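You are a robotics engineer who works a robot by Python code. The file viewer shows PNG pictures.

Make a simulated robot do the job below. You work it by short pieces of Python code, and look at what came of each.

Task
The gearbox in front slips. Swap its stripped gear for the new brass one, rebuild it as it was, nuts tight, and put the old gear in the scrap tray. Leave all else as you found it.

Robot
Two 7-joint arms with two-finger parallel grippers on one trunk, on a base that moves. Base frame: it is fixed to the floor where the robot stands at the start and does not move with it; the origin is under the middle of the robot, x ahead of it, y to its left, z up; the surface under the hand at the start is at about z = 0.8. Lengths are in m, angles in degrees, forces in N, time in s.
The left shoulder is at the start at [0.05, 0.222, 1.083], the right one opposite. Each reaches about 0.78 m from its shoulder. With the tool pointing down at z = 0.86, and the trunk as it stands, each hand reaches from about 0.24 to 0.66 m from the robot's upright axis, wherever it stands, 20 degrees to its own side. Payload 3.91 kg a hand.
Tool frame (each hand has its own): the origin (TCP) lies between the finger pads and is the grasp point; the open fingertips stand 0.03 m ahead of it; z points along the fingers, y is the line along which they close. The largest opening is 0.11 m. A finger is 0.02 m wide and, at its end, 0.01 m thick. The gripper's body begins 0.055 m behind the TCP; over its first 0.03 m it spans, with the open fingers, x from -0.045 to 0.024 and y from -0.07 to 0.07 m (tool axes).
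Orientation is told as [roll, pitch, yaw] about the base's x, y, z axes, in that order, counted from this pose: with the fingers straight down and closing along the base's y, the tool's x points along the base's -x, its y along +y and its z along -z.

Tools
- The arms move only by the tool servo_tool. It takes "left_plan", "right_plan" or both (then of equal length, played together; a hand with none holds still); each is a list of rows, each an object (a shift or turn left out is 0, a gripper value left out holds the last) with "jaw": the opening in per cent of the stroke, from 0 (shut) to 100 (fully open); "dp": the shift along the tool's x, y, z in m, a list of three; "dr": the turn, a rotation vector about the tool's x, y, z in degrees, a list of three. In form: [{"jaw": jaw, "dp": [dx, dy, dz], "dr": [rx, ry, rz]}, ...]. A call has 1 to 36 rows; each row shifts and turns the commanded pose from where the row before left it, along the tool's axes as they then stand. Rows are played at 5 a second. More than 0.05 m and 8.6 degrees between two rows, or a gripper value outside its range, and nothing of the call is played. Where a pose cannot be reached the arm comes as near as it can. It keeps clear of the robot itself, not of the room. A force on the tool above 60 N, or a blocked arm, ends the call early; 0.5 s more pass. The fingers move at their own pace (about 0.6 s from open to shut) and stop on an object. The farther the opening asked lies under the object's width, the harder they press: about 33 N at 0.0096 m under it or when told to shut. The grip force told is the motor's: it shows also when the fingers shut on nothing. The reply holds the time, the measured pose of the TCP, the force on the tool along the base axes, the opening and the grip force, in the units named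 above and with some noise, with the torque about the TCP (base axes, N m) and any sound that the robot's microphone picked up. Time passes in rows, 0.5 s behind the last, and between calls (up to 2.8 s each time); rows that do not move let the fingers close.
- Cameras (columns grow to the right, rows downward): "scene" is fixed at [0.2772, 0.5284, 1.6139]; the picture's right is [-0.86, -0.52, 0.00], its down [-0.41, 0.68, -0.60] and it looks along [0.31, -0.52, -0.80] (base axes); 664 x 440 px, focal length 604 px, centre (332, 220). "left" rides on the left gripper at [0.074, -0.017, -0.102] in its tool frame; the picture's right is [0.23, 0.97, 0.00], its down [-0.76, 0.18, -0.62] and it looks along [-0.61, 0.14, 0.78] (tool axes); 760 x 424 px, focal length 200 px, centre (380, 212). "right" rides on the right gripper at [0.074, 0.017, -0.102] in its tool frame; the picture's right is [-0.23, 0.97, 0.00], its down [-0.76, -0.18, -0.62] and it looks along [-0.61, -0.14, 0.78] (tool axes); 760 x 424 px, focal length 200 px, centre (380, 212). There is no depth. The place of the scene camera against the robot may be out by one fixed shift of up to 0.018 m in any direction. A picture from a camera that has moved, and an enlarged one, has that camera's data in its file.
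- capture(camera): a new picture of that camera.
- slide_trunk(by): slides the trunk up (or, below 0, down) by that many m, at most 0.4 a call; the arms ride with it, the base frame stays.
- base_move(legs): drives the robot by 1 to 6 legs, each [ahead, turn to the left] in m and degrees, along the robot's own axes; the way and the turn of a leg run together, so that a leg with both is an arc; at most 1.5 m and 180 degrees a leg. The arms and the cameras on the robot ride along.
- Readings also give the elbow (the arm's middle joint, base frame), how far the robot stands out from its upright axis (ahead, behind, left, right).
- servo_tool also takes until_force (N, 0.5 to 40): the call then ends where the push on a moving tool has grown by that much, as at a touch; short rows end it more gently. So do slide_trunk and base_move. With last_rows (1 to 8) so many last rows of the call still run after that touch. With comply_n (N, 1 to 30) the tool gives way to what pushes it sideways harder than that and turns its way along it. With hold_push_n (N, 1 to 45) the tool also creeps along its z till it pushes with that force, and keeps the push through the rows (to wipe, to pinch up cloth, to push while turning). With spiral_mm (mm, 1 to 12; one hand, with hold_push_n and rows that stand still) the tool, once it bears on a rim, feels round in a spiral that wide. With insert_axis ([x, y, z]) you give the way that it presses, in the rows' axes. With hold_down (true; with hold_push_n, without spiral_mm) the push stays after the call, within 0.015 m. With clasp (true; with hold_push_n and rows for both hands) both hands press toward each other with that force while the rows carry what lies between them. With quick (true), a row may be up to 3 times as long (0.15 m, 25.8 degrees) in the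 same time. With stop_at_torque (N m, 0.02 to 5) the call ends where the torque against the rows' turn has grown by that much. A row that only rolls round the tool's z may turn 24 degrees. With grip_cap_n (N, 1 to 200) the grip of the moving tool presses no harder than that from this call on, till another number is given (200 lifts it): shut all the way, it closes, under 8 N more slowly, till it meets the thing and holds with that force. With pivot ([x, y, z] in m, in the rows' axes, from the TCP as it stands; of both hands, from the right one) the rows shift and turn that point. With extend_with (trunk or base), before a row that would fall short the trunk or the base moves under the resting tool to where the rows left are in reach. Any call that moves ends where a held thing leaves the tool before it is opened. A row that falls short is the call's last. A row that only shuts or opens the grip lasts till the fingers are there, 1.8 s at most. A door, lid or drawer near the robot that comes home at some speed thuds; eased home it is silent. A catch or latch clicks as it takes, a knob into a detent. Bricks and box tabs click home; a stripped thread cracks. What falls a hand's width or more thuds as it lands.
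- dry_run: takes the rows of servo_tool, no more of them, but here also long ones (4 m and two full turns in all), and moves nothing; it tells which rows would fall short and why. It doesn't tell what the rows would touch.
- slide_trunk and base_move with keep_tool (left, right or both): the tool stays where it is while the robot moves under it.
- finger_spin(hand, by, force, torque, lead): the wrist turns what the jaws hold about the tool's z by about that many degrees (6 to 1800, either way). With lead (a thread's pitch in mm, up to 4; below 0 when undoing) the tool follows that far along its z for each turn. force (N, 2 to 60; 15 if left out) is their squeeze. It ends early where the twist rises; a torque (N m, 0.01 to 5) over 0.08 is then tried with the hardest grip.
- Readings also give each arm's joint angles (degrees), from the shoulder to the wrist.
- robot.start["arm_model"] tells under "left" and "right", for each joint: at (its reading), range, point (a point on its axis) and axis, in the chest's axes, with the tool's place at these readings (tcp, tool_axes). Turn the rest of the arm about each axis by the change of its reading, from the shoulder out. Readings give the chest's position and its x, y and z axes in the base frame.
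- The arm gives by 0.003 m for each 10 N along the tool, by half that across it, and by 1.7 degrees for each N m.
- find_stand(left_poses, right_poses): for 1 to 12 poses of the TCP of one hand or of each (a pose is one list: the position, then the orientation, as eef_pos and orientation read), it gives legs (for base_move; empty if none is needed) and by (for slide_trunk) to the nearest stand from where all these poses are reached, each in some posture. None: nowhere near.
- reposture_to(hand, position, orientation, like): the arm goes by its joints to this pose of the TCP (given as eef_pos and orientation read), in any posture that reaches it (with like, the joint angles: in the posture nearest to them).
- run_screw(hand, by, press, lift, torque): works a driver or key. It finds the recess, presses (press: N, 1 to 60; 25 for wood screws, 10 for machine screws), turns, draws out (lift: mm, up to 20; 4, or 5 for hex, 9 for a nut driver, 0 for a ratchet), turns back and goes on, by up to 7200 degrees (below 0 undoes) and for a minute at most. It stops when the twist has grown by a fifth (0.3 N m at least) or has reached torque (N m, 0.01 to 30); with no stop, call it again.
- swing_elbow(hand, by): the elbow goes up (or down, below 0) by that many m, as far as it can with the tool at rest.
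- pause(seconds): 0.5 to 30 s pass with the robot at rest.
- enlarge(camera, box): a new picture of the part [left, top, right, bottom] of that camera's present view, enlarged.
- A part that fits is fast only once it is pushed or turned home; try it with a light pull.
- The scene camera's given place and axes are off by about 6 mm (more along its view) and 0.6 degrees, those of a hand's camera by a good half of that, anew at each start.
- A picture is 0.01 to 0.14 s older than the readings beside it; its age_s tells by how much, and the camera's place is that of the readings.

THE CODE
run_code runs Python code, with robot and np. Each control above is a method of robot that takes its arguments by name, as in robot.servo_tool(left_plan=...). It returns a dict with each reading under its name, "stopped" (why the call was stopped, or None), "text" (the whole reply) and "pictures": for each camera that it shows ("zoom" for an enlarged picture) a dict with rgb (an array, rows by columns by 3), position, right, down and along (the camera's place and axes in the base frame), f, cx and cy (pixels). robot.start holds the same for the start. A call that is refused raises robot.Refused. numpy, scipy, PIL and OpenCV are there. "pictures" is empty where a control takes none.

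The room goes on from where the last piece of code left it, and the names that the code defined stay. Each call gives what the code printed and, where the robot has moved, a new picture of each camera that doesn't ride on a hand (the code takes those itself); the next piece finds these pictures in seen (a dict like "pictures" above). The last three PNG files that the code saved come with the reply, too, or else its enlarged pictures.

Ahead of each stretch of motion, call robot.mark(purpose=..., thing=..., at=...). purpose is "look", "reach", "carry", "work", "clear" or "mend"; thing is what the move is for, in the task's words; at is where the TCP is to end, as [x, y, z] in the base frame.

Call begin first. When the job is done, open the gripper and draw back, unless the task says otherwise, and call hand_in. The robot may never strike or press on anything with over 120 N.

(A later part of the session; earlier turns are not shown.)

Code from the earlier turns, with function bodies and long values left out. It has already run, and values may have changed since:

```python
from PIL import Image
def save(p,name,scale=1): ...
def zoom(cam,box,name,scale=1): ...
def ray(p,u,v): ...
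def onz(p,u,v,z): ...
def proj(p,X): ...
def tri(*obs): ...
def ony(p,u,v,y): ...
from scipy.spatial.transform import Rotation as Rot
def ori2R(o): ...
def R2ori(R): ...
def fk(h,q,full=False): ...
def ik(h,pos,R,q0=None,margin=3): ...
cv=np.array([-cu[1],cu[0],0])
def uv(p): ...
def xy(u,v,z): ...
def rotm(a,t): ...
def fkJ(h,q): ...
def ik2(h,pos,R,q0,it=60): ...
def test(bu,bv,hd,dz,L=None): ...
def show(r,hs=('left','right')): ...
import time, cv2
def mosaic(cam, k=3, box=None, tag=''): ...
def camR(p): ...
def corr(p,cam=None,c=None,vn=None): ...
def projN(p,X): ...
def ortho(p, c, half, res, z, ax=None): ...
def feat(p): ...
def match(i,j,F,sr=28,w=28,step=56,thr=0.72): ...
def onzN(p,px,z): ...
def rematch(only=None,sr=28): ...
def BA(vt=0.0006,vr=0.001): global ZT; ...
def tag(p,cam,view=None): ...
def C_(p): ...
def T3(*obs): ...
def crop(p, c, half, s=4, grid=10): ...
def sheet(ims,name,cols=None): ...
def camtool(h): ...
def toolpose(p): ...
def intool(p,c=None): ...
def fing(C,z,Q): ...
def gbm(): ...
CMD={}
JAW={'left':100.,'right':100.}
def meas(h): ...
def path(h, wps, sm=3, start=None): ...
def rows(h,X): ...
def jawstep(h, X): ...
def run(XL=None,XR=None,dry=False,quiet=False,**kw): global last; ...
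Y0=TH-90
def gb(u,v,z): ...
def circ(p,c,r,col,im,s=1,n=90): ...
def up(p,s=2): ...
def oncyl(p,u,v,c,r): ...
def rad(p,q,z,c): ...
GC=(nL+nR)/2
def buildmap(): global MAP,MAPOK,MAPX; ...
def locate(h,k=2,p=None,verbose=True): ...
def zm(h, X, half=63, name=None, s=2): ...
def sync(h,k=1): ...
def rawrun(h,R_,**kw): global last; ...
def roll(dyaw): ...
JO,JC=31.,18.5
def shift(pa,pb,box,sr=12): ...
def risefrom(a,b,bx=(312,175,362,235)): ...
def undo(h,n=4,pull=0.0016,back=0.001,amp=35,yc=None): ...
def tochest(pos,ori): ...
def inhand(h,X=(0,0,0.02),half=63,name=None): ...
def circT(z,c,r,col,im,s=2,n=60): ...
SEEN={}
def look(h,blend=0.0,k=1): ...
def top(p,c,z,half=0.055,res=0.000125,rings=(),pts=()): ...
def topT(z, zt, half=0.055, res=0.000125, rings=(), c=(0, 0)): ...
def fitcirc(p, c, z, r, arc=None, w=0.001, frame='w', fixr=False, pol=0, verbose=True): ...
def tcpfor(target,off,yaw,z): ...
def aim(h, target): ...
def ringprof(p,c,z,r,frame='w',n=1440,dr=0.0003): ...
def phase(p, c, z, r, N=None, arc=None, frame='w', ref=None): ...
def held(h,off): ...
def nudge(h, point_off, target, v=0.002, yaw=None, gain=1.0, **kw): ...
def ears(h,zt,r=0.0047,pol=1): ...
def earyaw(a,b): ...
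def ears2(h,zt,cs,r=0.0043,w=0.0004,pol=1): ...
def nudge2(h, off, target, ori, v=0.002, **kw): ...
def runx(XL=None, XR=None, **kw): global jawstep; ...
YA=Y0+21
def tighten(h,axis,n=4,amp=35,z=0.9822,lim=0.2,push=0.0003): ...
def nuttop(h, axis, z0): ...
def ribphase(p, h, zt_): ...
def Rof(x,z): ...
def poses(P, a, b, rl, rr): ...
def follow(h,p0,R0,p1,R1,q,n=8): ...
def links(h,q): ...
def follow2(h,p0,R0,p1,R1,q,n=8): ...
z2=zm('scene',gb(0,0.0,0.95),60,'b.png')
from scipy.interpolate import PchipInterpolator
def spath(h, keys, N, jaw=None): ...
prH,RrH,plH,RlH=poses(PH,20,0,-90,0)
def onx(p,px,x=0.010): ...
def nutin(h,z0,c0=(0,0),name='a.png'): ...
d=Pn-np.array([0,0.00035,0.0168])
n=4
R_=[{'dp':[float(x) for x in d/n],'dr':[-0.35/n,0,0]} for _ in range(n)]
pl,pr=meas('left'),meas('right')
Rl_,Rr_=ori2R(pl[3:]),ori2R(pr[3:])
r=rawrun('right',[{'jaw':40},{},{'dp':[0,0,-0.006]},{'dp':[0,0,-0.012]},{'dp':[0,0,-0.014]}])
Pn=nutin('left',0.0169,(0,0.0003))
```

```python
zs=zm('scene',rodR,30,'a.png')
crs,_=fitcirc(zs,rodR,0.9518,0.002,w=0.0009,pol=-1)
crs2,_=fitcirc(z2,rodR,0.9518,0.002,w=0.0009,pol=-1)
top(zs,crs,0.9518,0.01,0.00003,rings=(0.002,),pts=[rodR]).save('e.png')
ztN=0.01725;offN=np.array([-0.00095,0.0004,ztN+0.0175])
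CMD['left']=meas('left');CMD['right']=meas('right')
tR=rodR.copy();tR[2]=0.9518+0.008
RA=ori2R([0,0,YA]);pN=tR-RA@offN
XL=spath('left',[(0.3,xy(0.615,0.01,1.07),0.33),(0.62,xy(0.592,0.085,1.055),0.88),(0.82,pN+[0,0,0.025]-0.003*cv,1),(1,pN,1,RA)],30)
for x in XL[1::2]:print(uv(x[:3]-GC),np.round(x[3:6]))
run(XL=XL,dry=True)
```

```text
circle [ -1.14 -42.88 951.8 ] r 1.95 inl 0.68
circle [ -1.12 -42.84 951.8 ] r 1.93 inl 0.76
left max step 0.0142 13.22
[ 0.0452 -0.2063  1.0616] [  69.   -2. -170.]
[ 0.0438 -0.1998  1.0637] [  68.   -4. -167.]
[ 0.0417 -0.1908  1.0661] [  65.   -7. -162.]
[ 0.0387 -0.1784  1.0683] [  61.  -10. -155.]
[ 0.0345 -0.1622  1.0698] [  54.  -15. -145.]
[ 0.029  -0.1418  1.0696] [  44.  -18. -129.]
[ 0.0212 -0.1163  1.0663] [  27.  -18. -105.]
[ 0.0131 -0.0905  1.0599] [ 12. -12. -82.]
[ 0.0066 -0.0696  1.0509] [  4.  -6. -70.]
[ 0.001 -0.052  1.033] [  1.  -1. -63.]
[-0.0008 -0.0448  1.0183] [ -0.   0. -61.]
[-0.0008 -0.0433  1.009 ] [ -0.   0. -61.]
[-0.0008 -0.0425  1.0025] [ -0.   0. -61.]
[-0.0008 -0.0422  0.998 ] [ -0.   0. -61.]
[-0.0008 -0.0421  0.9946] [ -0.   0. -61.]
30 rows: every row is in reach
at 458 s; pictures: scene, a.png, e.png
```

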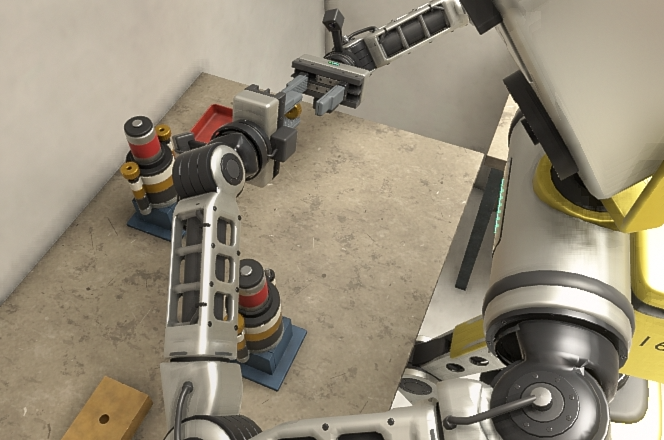

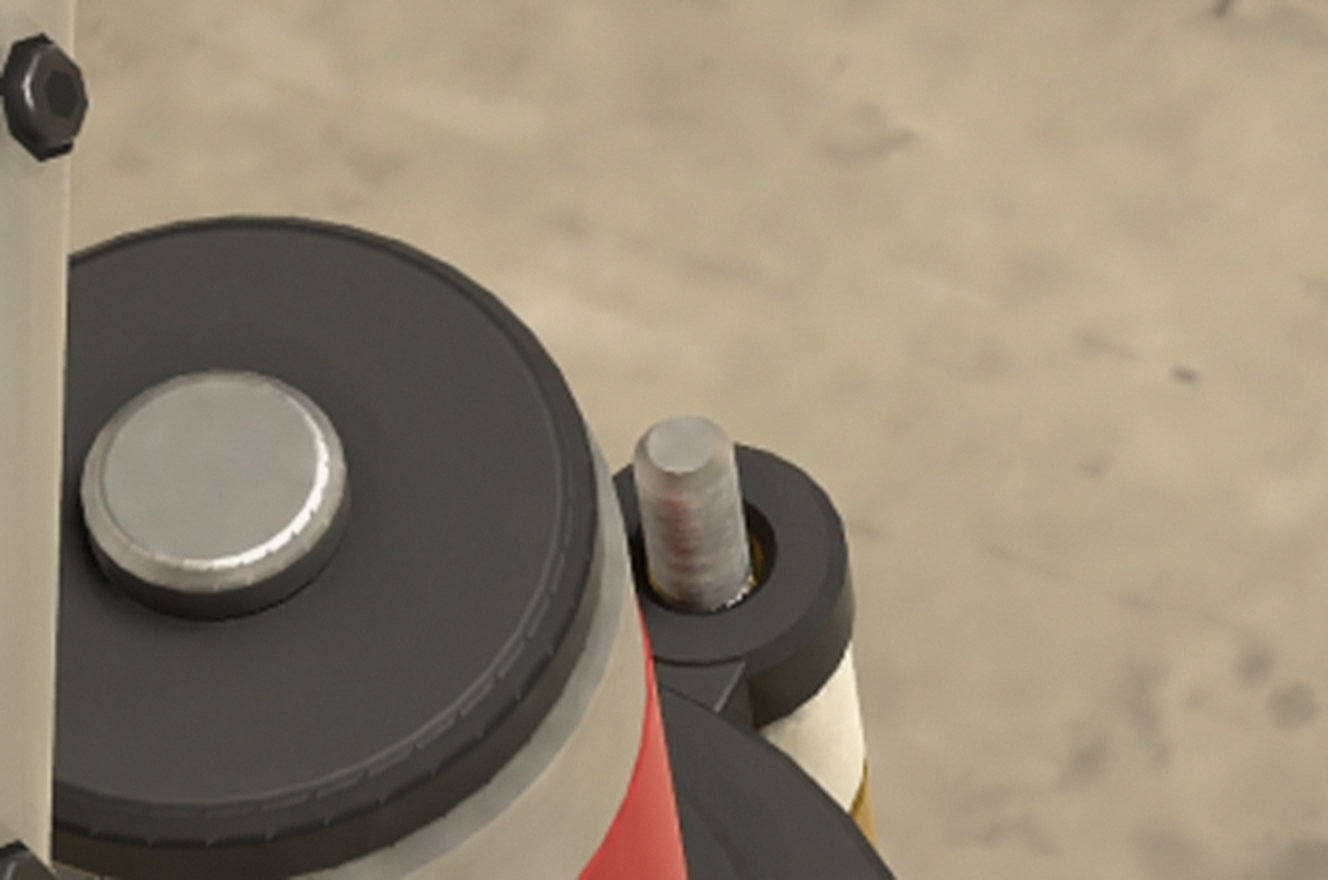

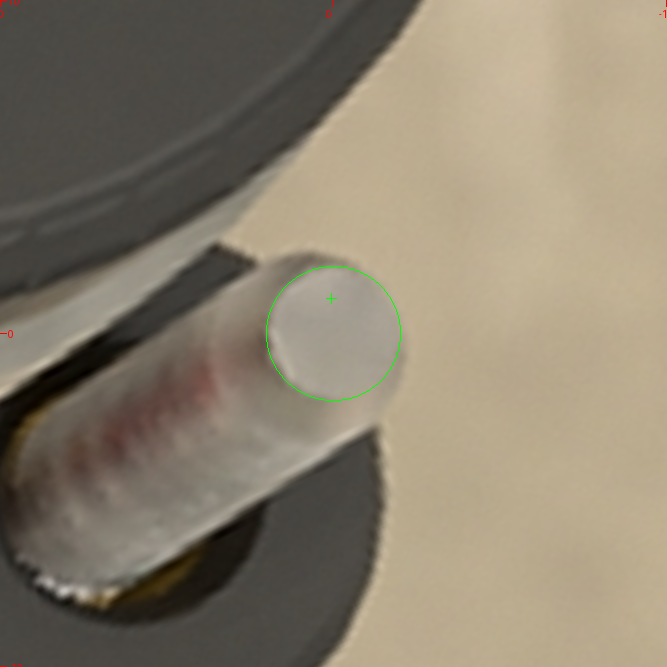

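```python
rodR2=(crs+crs2)/2
tR=rodR2.copy();tR[2]=0.9518+0.008;pN=tR-RA@offN
def spath2(h,keys,N,ease=0.3):
    R0=ori2R(CMD[h][3:]);R1=keys[-1][3];rv=Rot.from_matrix(R0.T@R1).as_rotvec()
    T=[0]+[k[0] for k in keys];Pp=np.array([np.r_[CMD[h][:3],0]]+[np.r_[k[1],k[2]] for k in keys])
    s=np.arange(1,N+1)/N;s=s-ease*np.sin(2*np.pi*s)/(2*np.pi);Y=PchipInterpolator(T,Pp)(s)
    X=np.array([np.r_[y[:3],R2ori(R0@Rot.from_rotvec(rv*y[3]).as_matrix()),JAW[h]] for y in Y])
    rw=rows(h,X);print(h,'max step',max(np.linalg.norm(a['dp']) for a in rw).round(4),max(np.linalg.norm(a['dr']) for a in rw).round(2))
    return X
XL=spath2('left',[(0.3,xy(0.615,0.015,1.072),0.38),(0.6,xy(0.59,0.085,1.058),0.82),(0.8,pN+[0,0,0.03]-0.004*cv,1),(1,pN,1,RA)],33)
import itertools
pts_=[list(p) for p in itertools.product(np.linspace(-0.045,0.024,4),np.linspace(-0.07,0.07,8),(-0.055,-0.085))]+[list(p) for p in itertools.product((0.05,0.1),(-0.04,0.01),(-0.08,-0.13))]+[list(p) for p in itertools.product((-0.05,0,0.05),(-0.05,0,0.05),(-0.12,-0.19))]
fin_=[list(p) for p in itertools.product((-0.0128,0.0128),(-0.012,0,0.012),(0.017,0.035))]+[list(p) for p in itertools.product((-0.01,0.01),(-0.026,-0.012,0.012,0.026),(0.032,0.0,-0.03))]
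def clear(X,P):
    o=[]
    for x in X:
        W=x[:3]+np.array(P)@ori2R(x[3:6]).T;dr=np.linalg.norm((W-GC)[:,:2],axis=1)-0.021;dz=W[:,2]-1.009
        o.append(np.hypot(np.maximum(dr,0),np.maximum(dz,0)).min())
    return np.round(np.array(o)*1e3)
print(clear(XL,pts_),clear(XL,fin_))
if clear(XL,pts_).min()>12 and clear(XL,fin_).min()>5:
    robot.mark(purpose='carry',thing='nut',at=[float(x) for x in np.r_[rodR2[:2],0.978]])
    r=run(XL=XL)
    look('left',0);print(uv(held('left',offN)-GC)*1e3)
    Pn=nutin('left',0.0172,(-0.0009,0.0003))
    r1=zm('right',rodR2,40,'b.png')
```

```text
left max step 0.0106 7.71
[ 75.  80.  78.  76.  73.  67.  63.  62.  62.  65.  65.  66.  67.  72.
  78.  85.  93.  99. 100.  97.  93.  87.  81.  75.  70.  65.  61.  57.
  53.  50.  47.  44.  41.] [157. 154. 150. 146. 141. 136. 131. 125. 120. 115. 110. 106. 102.  97.
  89.  82.  72.  61.  52.  42.  32.  23.  16.  11.   9.   8.   7.   7.
   6.   6.   6.   5.   5.]
at 458 s; pictures: none, as the robot has not moved
```

```python
robot.mark(purpose='carry',thing='nut',at=[float(x) for x in np.r_[rodR2[:2],0.978]])
XL[-8:,:3]-=0.001*cv
r=run(XL=XL)
look('left',0);print(uv(held('left',offN)-GC)*1e3)
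Pn=nutin('left',0.0172,(-0.0009,0.0003))
r1=zm('right',rodR2,40,'b.png')
```

```text
left uvz [0.5823 0.1181 0.9957] ori [  0.32   0.13 -61.65] err mm [ 0.9 -0.5  1.2] F [-0.1, -1.0, -0.7] T [-0.01, 0.03, 0.0] gap 0.0238 33.4 q [98.6, 24.0, -87.1, 109.5, 99.2, -93.4, 9.7]
33 rows None ['time_s: 465.4', "left joints allow a turn about the tool's z of: [180.0, -200.0]"]
left seen uvz [0.5806 0.1193 0.9964] ori [  0.4   -0.   -61.55] tip(gb) mm [ -2.5 -42.3 971.4] n 361 sd [0.05 0.05 0.04] -CMD mm [-0.8  0.7  1.8]
[ -1.7363 -43.0555 961.6253]
circle [-0.99  0.4  17.2 ] r 4.38 inl 0.92
circle [-0.98  0.41 17.2 ] r 4.38 inl 0.99
circle [-1.02  0.43 17.2 ] r 11.5 inl 0.66
by hole [-1.052   0.4273 17.3118] by rim [-0.8097  0.3556 16.9371]
at 465 s; pictures: scene, a.png, e.png, b.png
```

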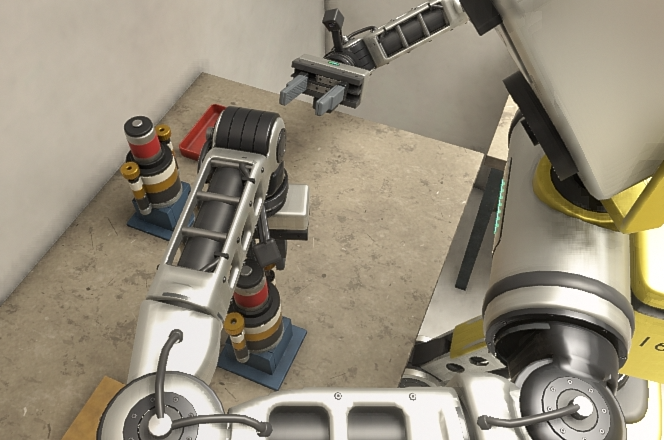

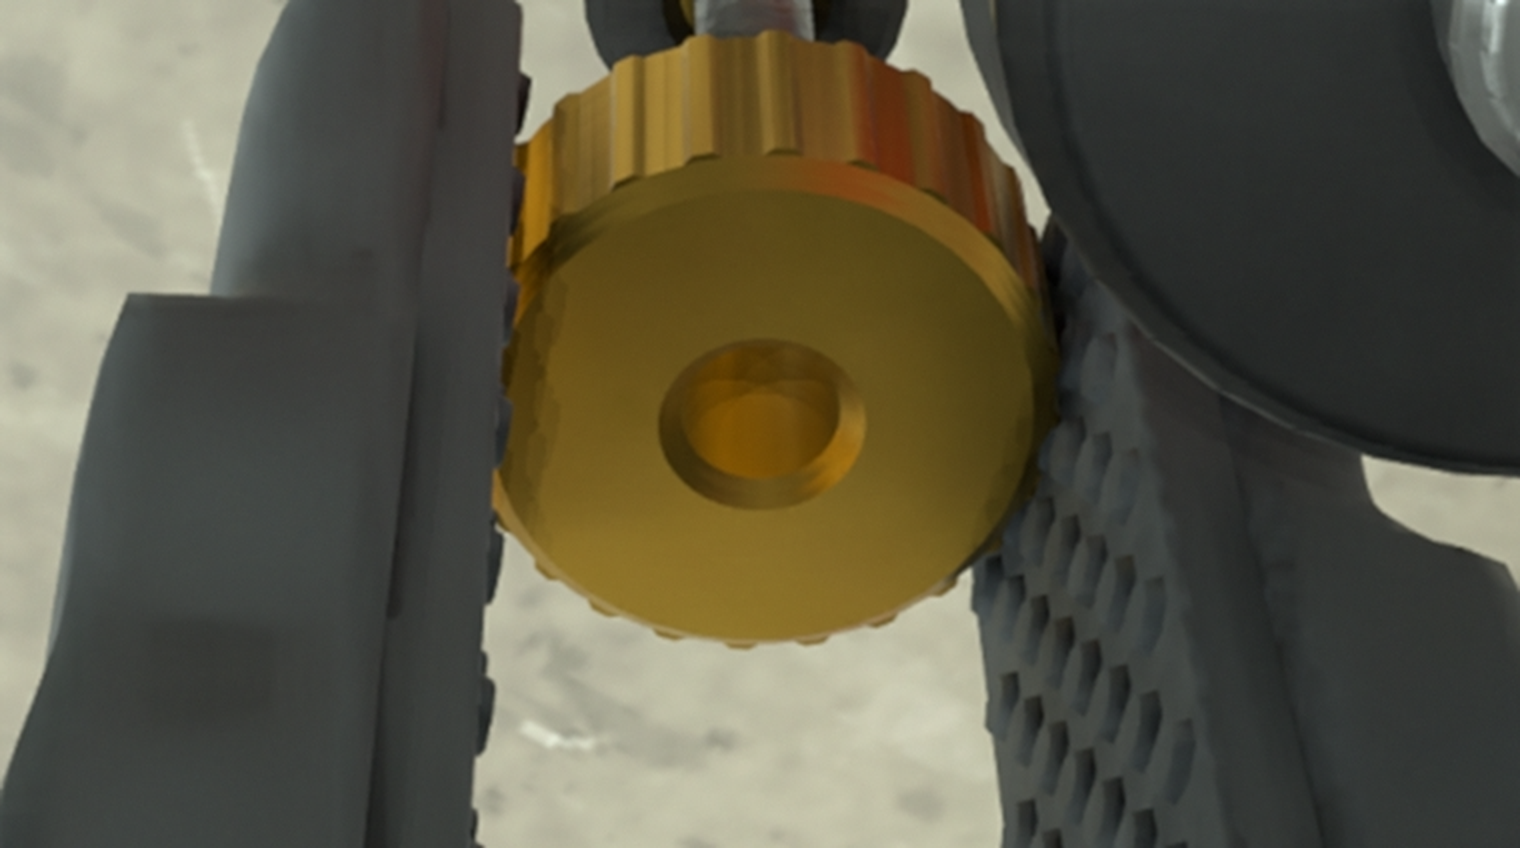

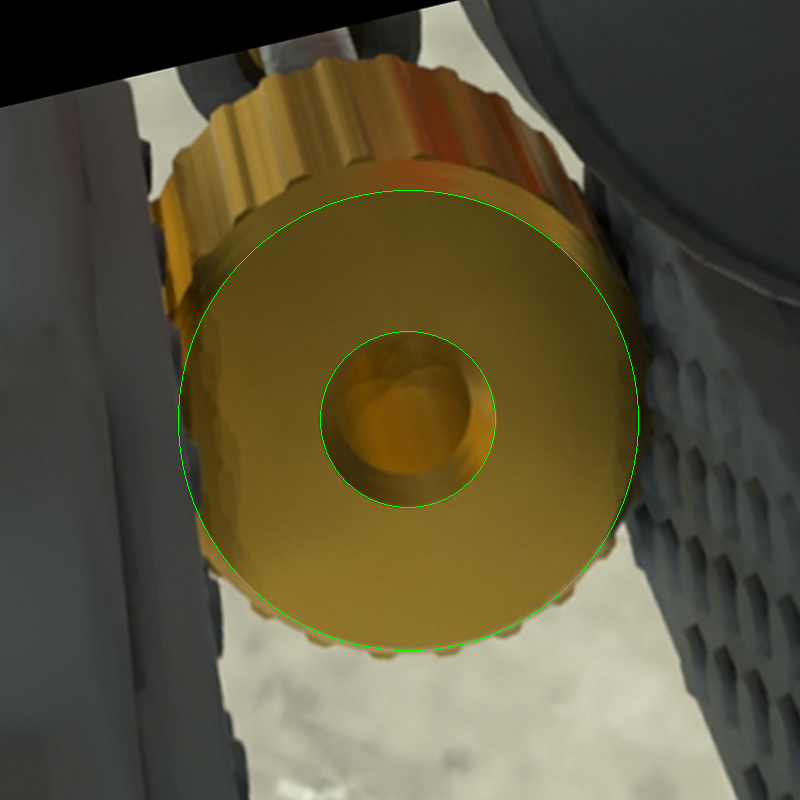

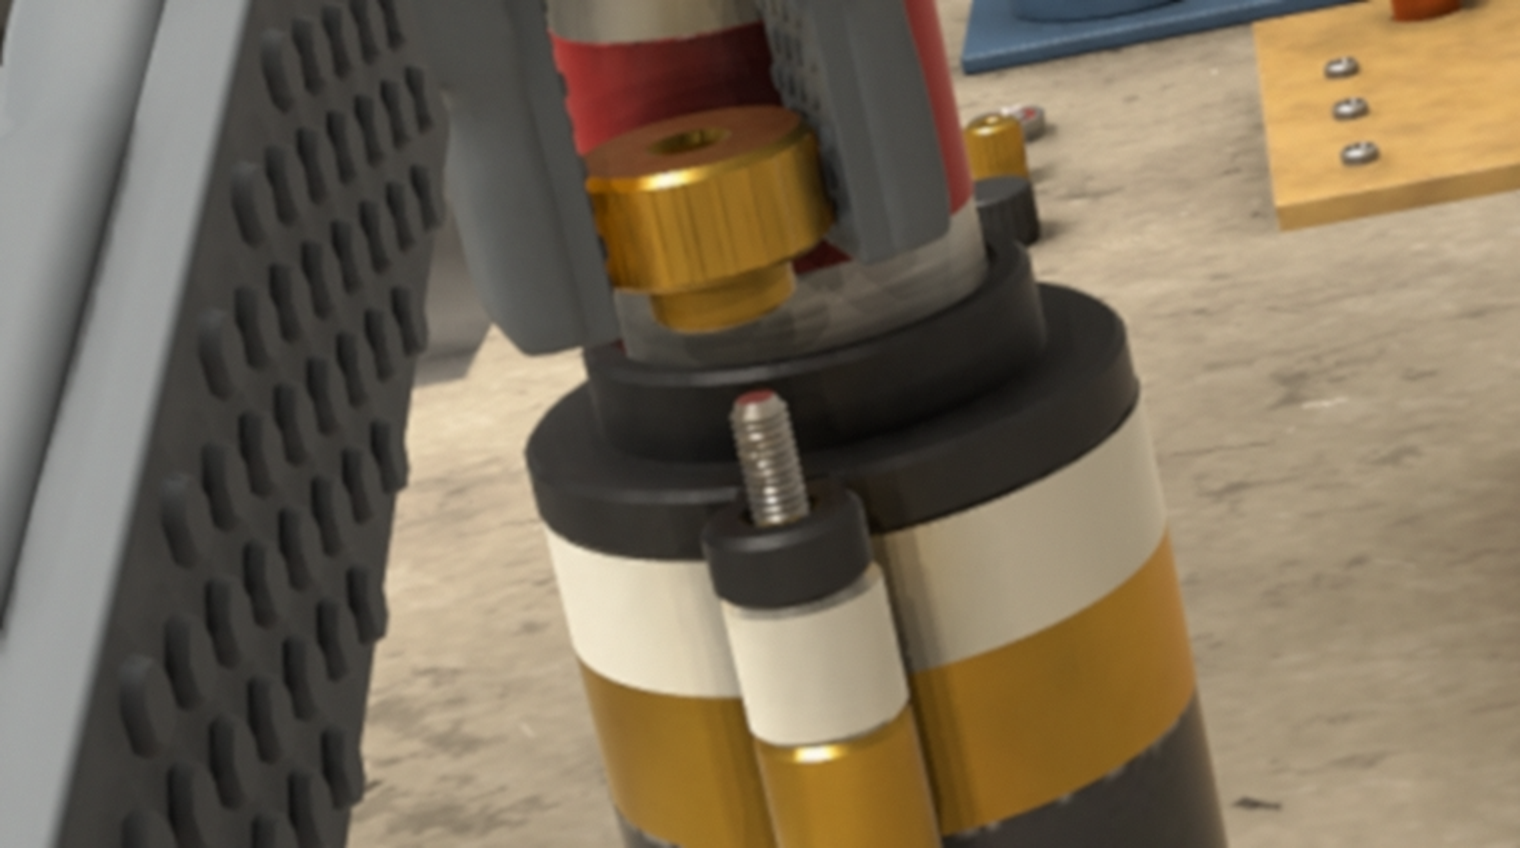

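```python
tR=rodR2.copy();tR[2]=0.9535
r=nudge2('left',offN,tR,[0.2,0,-61.5],v=0.0025,until_force=4);assert not r['stopped']
e=np.linalg.norm((held('left',offN)-tR)[:2]);print(e)
if e<0.0012:
    d=tR-held('left',offN);dz=0.9428-held('left',offN)[2];d[2]=0;d*=0.7
    p0=CMD['left'][:3].copy()
    r=run(XL=path('left',[(p0+d+[0,0,-0.0008],None,None,0.001),(p0+d+[0,0,dz],None,None,0.0012)],sm=1),until_force=3)
    look('left',1.0 if r['stopped'] else 0)
    print(uv(held('left',offN)-GC)*1e3)
n2=inhand('left',(0,0,ztN),63,'a.png')
r1=zm('right',rodR2,40,'b.png')
```

```text
left uvz [0.5824 0.12   0.9872] ori [ -0.22  -0.11 -61.06] err mm [0.2 1.2 0.8] F [-0.2, -0.6, -0.7] T [0.05, 0.02, -0.01] gap 0.0238 32.6 q [97.6, 24.3, -87.6, 109.5, 98.5, -92.7, 9.9]
4 rows None ['time_s: 466.5', "left joints allow a turn about the tool's z of: [180.0, -200.0]"]
left seen uvz [0.5809 0.12   0.9879] ori [ -0.13  -0.07 -61.06] tip(gb) mm [ -2.4 -41.8 962.9] n 350 sd [0.05 0.05 0.04] -CMD mm [-1.3  1.2  1.5]
  held point [ -1.73 -42.51 953.2 ] wanted [ -1.13 -42.86 953.5 ]
0.000696119449749849
left uvz [0.5829 0.1176 0.9773] ori [ -0.02   0.01 -61.04] err mm [ 0.3 -1.   1.3] F [1.5, -0.6, 0.5] T [0.02, -0.03, 0.04] gap 0.0238 32.9 q [96.6, 24.2, -88.4, 109.7, 97.1, -91.9, 10.0]
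9 rows None ['time_s: 468.6', "left joints allow a turn about the tool's z of: [180.0, -160.0]"]
left seen uvz [0.5817 0.1194 0.9784] ori [ -0.01  -0.07 -61.07] tip(gb) mm [ -1.6 -42.3 953.4] n 330 sd [0.05 0.05 0.03] -CMD mm [-0.9  0.9  2.4]
[ -0.8531 -43.0606 943.642 ]
at 469 s; pictures: scene, a.png, b.png
```

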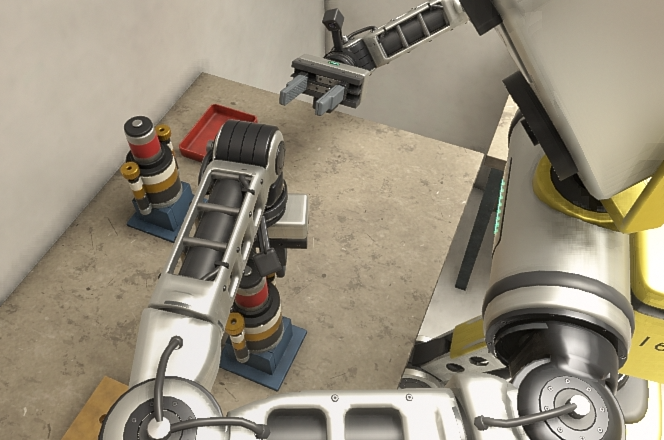

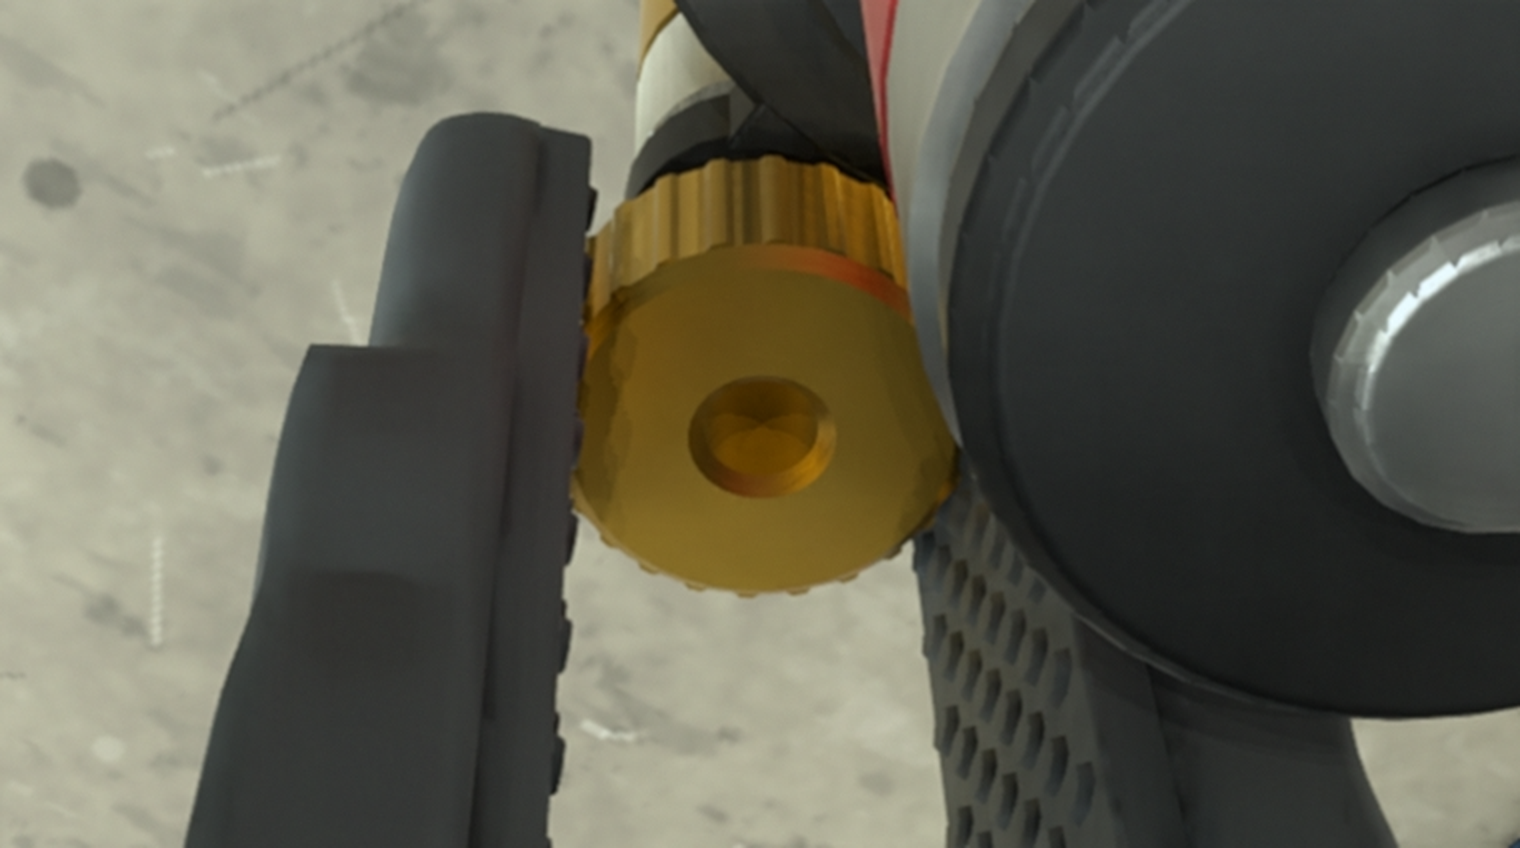

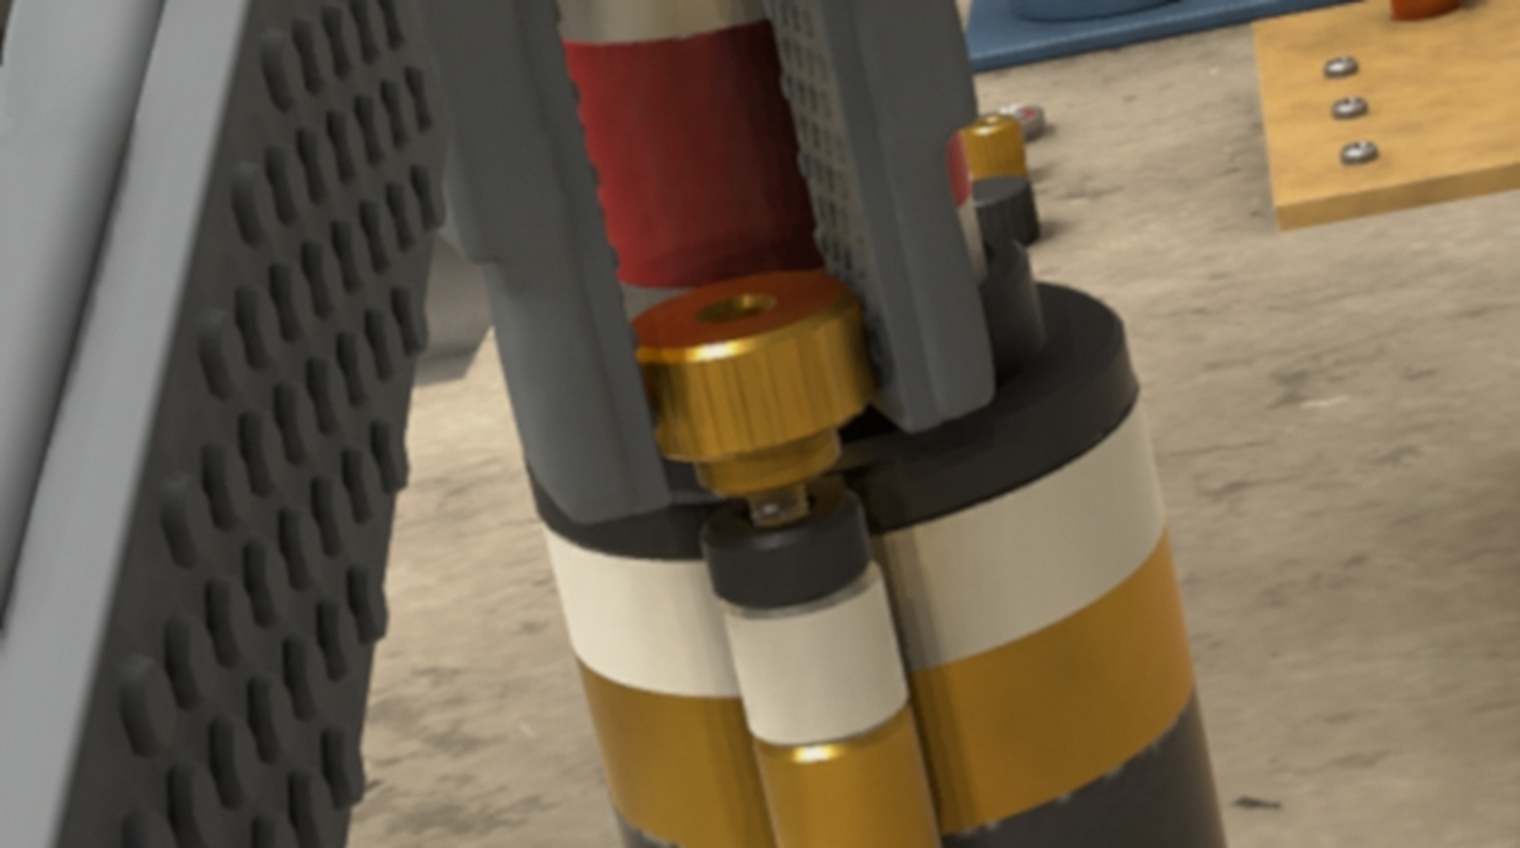

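```python
axR=gb(-0.001,-0.04295,0.95)
robot.mark(purpose='work',thing='nut',at=[float(x) for x in np.r_[axR[:2],0.982]])
R_=[{'dp':[0,0,0.0004]}]+[{'dr':[0,0,14.],'dp':[0,0,0.00003]} for _ in range(3)]
r=rawrun('left',R_,stop_at_torque=0.2,pivot=[-0.001,0.0001,0]);assert not r['stopped']
look('left',1.0);print(uv(held('left',offN)-GC)*1e3)
s0=zm('right',rodR2,40)
r=tighten('left',axR,4)
s1=zm('right',rodR2,40)
def side(*ps):sheet([up(p,1).crop((270,110,490,330)).resize((660,660),Image.BICUBIC) for p in ps],'b.png')
side(s0,s1)
```

```text
left 4 rows None F [-0.6, 0.1, 3.4] mean None T [0.02, 0.03, 0.02] gap 0.0238 33.3 ori [0.0, -0.2, -103.2] ['time_s: 469.8']
left seen uvz [0.5822 0.1197 0.9783] ori [   0.01   -0.11 -103.3 ] tip(gb) mm [ -1.  -42.1 953.3] n 252 sd [0.06 0.05 0.04] -CMD mm [-0.3  1.1  2.2]
[ -1.0238 -43.128  943.5266]
left 33 rows None F [-0.5, -1.0, -0.2] mean None T [0.05, 0.06, 0.02] gap 0.024 16.9 ori [-0.1, -0.1, -117.1] ['time_s: 480.1']
left seen uvz [0.5823 0.119  0.9811] ori [  -0.15   -0.02 -117.15] tip(gb) mm [ -1.  -42.7 956.1] n 240 sd [0.07 0.05 0.04] -CMD mm [ 0.1 -0.7  2.8]
at 480 s; pictures: scene, b.png
```

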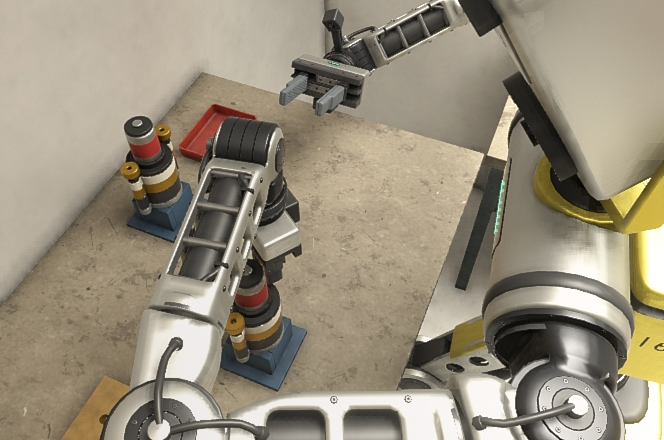

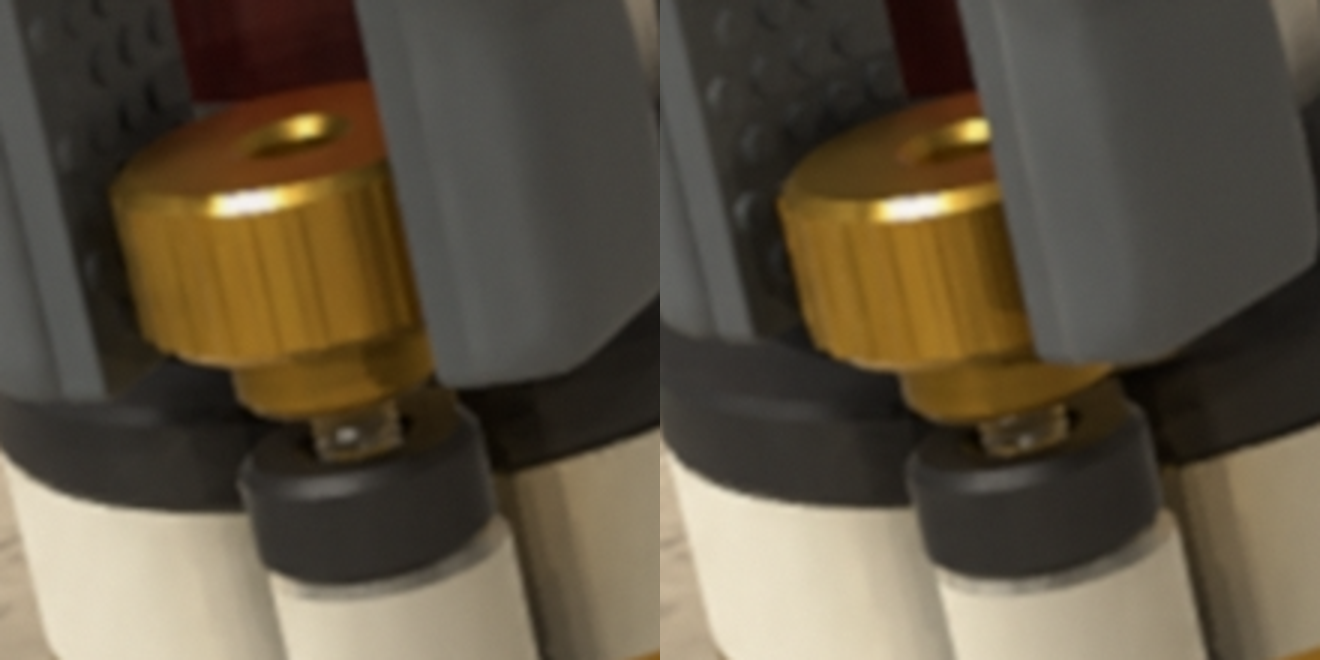

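```python
S=[]
for k in range(4):
    r=tighten('left',axR,4)
    S.append(zm('right',rodR2,40))
    if r['stopped']:break
side(S[1] if len(S)>1 else S[0],S[-1])
```

```text
left 33 rows None F [0.1, 0.2, -0.3] mean None T [0.05, 0.0, 0.06] gap 0.0236 13.9 ori [0.0, 0.0, -117.1] ['time_s: 490.4']
left seen uvz [0.5821 0.1188 0.9823] ori [   0.      0.03 -117.22] tip(gb) mm [ -1.1 -42.9 957.3] n 231 sd [0.07 0.05 0.04] -CMD mm [-0.2 -0.2  1.2]
left 32 rows None F [-4.6, 0.9, 0.8] mean None T [0.02, -0.01, 0.01] gap 0.0239 15.9 ori [-0.2, 0.0, -117.1] ['time_s: 500.9']
left seen uvz [0.5823 0.1191 0.9815] ori [  -0.14    0.04 -117.2 ] tip(gb) mm [ -1.  -42.5 956.5] n 226 sd [0.07 0.05 0.04] -CMD mm [ 0.2  0.4 -0.8]
left 33 rows None F [-1.6, 0.5, -0.4] mean None T [-0.02, 0.03, 0.02] gap 0.0242 15.0 ori [0.0, -0.1, -117.1] ['time_s: 511.6']
left seen uvz [0.5818 0.1186 0.9825] ori [  -0.01   -0.01 -117.32] tip(gb) mm [ -1.4 -43.1 957.5] n 242 sd [0.07 0.05 0.04] -CMD mm [-0.4 -0.6  1. ]
left 33 rows None F [-3.3, 2.0, 1.2] mean None T [-0.05, 0.07, 0.03] gap 0.0242 15.1 ori [-0.1, 0.0, -117.1] ['time_s: 522.3']
left seen uvz [0.5825 0.1183 0.9826] ori [  -0.06    0.09 -117.27] tip(gb) mm [ -0.7 -43.3 957.6] n 247 sd [0.07 0.05 0.04] -CMD mm [ 0.7 -0.2  0.1]
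at 522 s; pictures: scene, b.png
```

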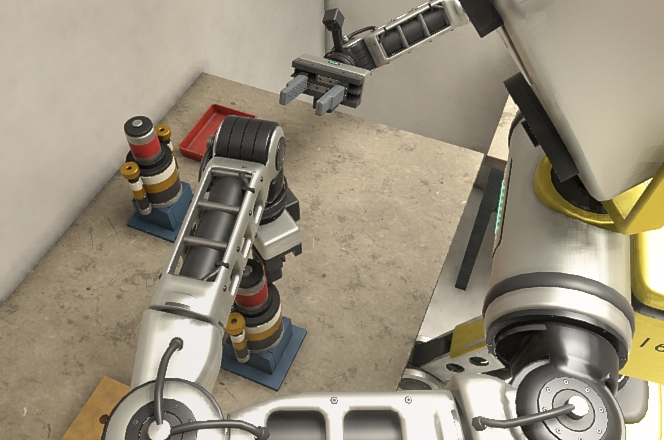

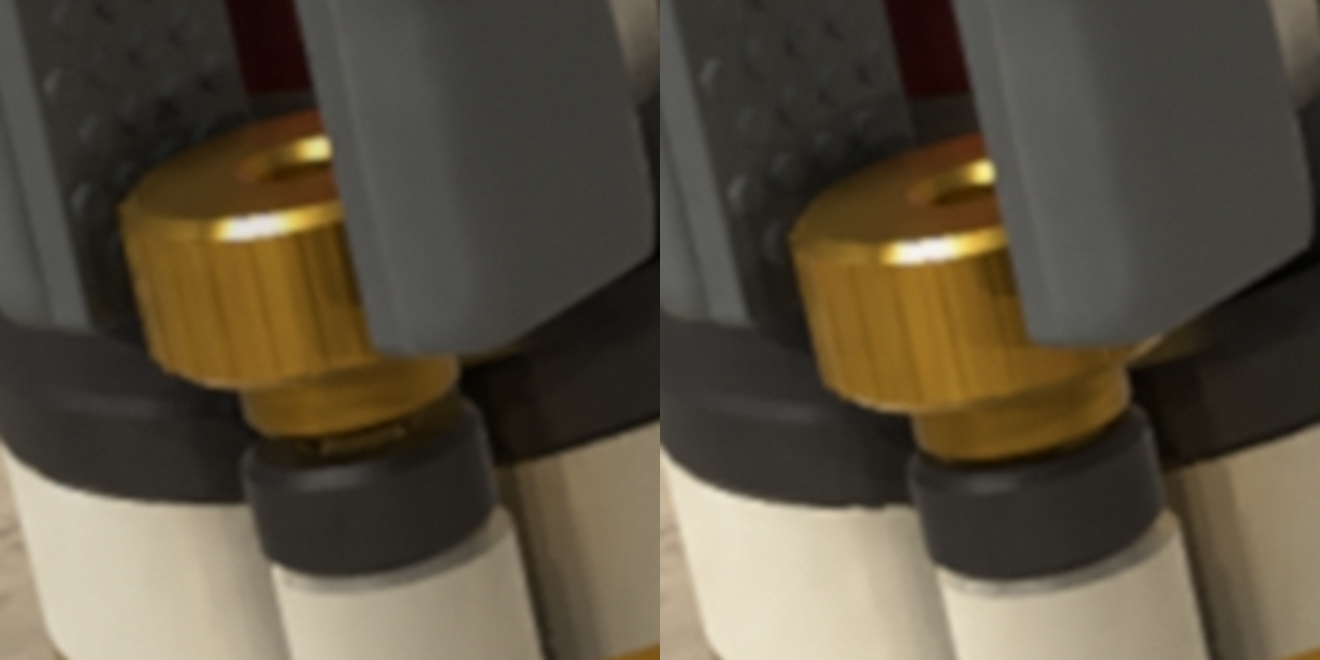

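```python
r=tighten('left',axR,1,lim=0.15)
def final(h,axis,lim=0.3,step=3.0,n=14):
    Rt=ori2R(CMD[h][3:]);d=Rt.T@(np.r_[axis[:2],0.9778]-CMD[h][:3]);y=CMD[h][5]
    b=roll(Y0+21-y)
    if y<Y0-24:
        R_=[{'jaw':JO},b[0]];Rn=Rt@Rot.from_rotvec(np.radians(b[0]['dr'])).as_matrix()
        dw=Rt@d;rest=[x['dr'][2] for x in b[1:]];tot=sum(rest);m=int(np.ceil(tot/8.4))
        for k in range(m):
            R_.append({'dr':[0,0,tot/m] if False else [0,0,float(tot/m)],'dp':[float(x) for x in Rn.T@dw/m]}) if False else None
        m=int(np.ceil(abs(tot)/8.4))
        for k in range(m):
            R_.append({'dr':[0,0,float(tot/m)],'dp':[float(x) for x in Rn.T@dw/m]});Rn=Rn@Rot.from_euler('z',tot/m,degrees=True).as_matrix()
    else:R_=[{'jaw':JO}]+b
    r=rawrun(h,R_+[{'jaw':10}]);assert not r['stopped'];look(h,1.0)
    r=rawrun(h,[{'dr':[0,0,step]} for _ in range(n)],stop_at_torque=lim);look(h,1.0);return r
r=final('left',axR)
s2=zm('right',rodR2,40);side(S[-1],s2)
```

```text
left 9 rows None F [-0.7, 0.7, -1.1] mean None T [-0.05, 0.04, 0.09] gap 0.0242 16.8 ori [-0.1, -0.1, -117.0] ['time_s: 525.8']
left seen uvz [0.5831 0.1191 0.9817] ori [  -0.17   -0.02 -116.91] tip(gb) mm [ -0.2 -42.5 956.7] n 242 sd [0.06 0.05 0.04] -CMD mm [ 0.6  0.8 -0.9]
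left 8 rows None F [4.5, 1.8, 0.0] mean None T [-0.01, -0.01, -0.04] gap 0.0235 33.1 ori [0.0, -0.1, -61.2] ['time_s: 528.4']
left seen uvz [0.5823 0.1189 0.9777] ori [  0.03  -0.01 -61.18] tip(gb) mm [ -1.  -42.8 952.7] n 329 sd [0.05 0.05 0.03] -CMD mm [-0.9 -0.2 -4. ]
left 14 rows None F [2.9, 1.6, 0.1] mean None T [-0.01, -0.01, 0.26] gap 0.023 32.8 ori [0.1, 0.0, -102.4] ['time_s: 533.7']
left seen uvz [0.5826 0.1192 0.9776] ori [   0.08    0.05 -102.37] tip(gb) mm [ -0.6 -42.5 952.6] n 251 sd [0.06 0.05 0.04] -CMD mm [ 0.3  0.3 -0.1]
at 534 s; pictures: scene, b.png
```

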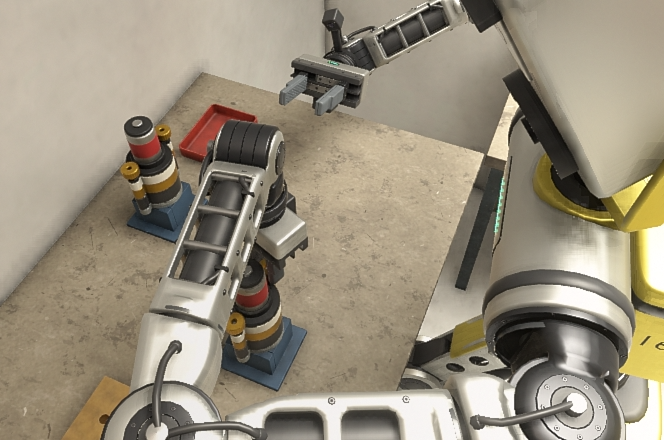

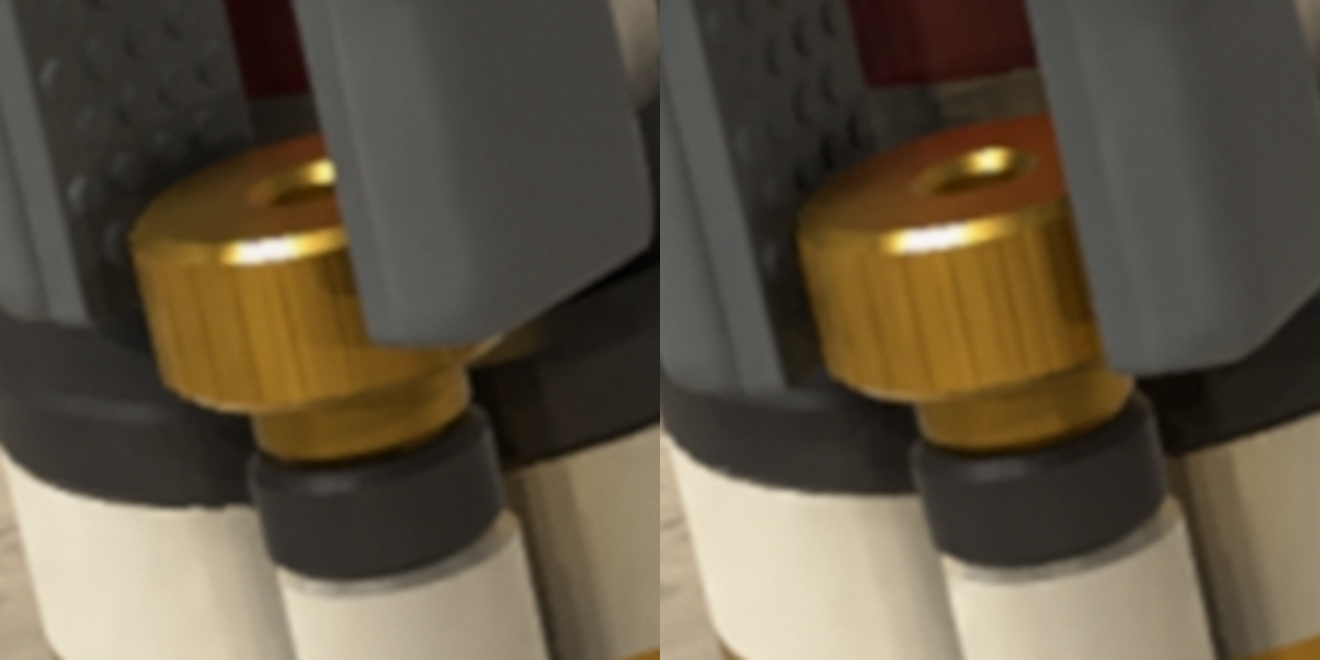

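```python
def ribphase2(p,zt_,c_,a0=-50,a1=10):
    t=np.radians(np.arange(a0,a1,0.1));G=np.asarray(p['rgb']).astype(np.float32).mean(2);out=[]
    for dz in (0.004,0.006,0.008):
        X=np.array([c_[0],c_[1],zt_])+0.0127*np.stack([np.cos(t),np.sin(t),0*t],1)+[0,0,dz];px,_=projN(intool(p),X);px=(px-.5).astype(np.float32)
        I=cv2.remap(G,px[None,:,0],px[None,:,1],cv2.INTER_CUBIC)[0];g=np.abs(np.gradient(I));out.append(np.sum((g-g.mean())*np.exp(24j*t)))
    return np.degrees(np.angle(np.sum(out)))/24
y=CMD['left'][5]
r=rawrun('left',[{'jaw':JO}]+roll(Y0+23-y)+[{'jaw':10}]);assert not r['stopped'];look('left',1.0)
U=[inhand('left',(0,0,0.0205),63)];ys=[SEEN['left'][5]];Ts=[]
for k in range(2):
    r=rawrun('left',[{'dr':[0,0,2.5]} for _ in range(3)],stop_at_torque=0.45);look('left',1.0 if r['stopped'] else 0)
    U.append(inhand('left',(0,0,0.0205),63));ys.append(SEEN['left'][5]);Ts.append(r['left_torque'][2])
    if r['stopped']:break
for p,y in zip(U,ys):
    c_,_=fitcirc(p,(0,0.0003),0.0205,0.0044,w=0.001,frame='t',pol=0,arc=[(170,370)],verbose=False);ph=ribphase2(p,0.0205,c_);print(round(y,2),round(ph,2),round((ph-y)%15,2),c_*1e3)
sheet([up(p,1).crop((230,30,530,350)).resize((510,544),Image.BICUBIC) for p in U],'a.png')
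```

```text
left 4 rows None F [1.8, 1.1, 0.6] mean None T [0.09, -0.09, 0.01] gap 0.0234 32.8 ori [-0.1, -0.1, -59.7] ['time_s: 535.5']
left seen uvz [0.5823 0.1188 0.9779] ori [ -0.12   0.01 -59.74] tip(gb) mm [ -1.  -42.9 952.9] n 327 sd [0.05 0.05 0.04] -CMD mm [-0.3 -0.4  0.2]
left 3 rows None F [2.4, 1.7, -0.4] mean None T [0.04, -0.04, 0.22] gap 0.0229 33.3 ori [0.1, 0.0, -66.7] ['time_s: 536.4']
left seen uvz [0.5821 0.1189 0.9779] ori [  0.14   0.13 -66.72] tip(gb) mm [ -1.1 -42.8 952.9] n 307 sd [0.05 0.06 0.04] -CMD mm [-0.1  0.  -0. ]
left 3 rows None F [2.6, 2.8, 0.7] mean None T [0.02, -0.01, 0.28] gap 0.0229 33.1 ori [0.1, 0.1, -74.5] ['time_s: 537.4']
left seen uvz [0.5819 0.1193 0.9778] ori [  0.05   0.15 -74.52] tip(gb) mm [ -1.3 -42.3 952.8] n 305 sd [0.05 0.06 0.04] -CMD mm [-0.4  0.5 -0. ]
-59.74 4.03 3.77 [-0.6015  0.1037 20.5   ]
-66.72 -2.96 3.77 [-0.5301  0.3713 20.5   ]
-74.52 1.34 0.85 [-0.6943  0.3088 20.5   ]
at 537 s; pictures: scene, a.png
```

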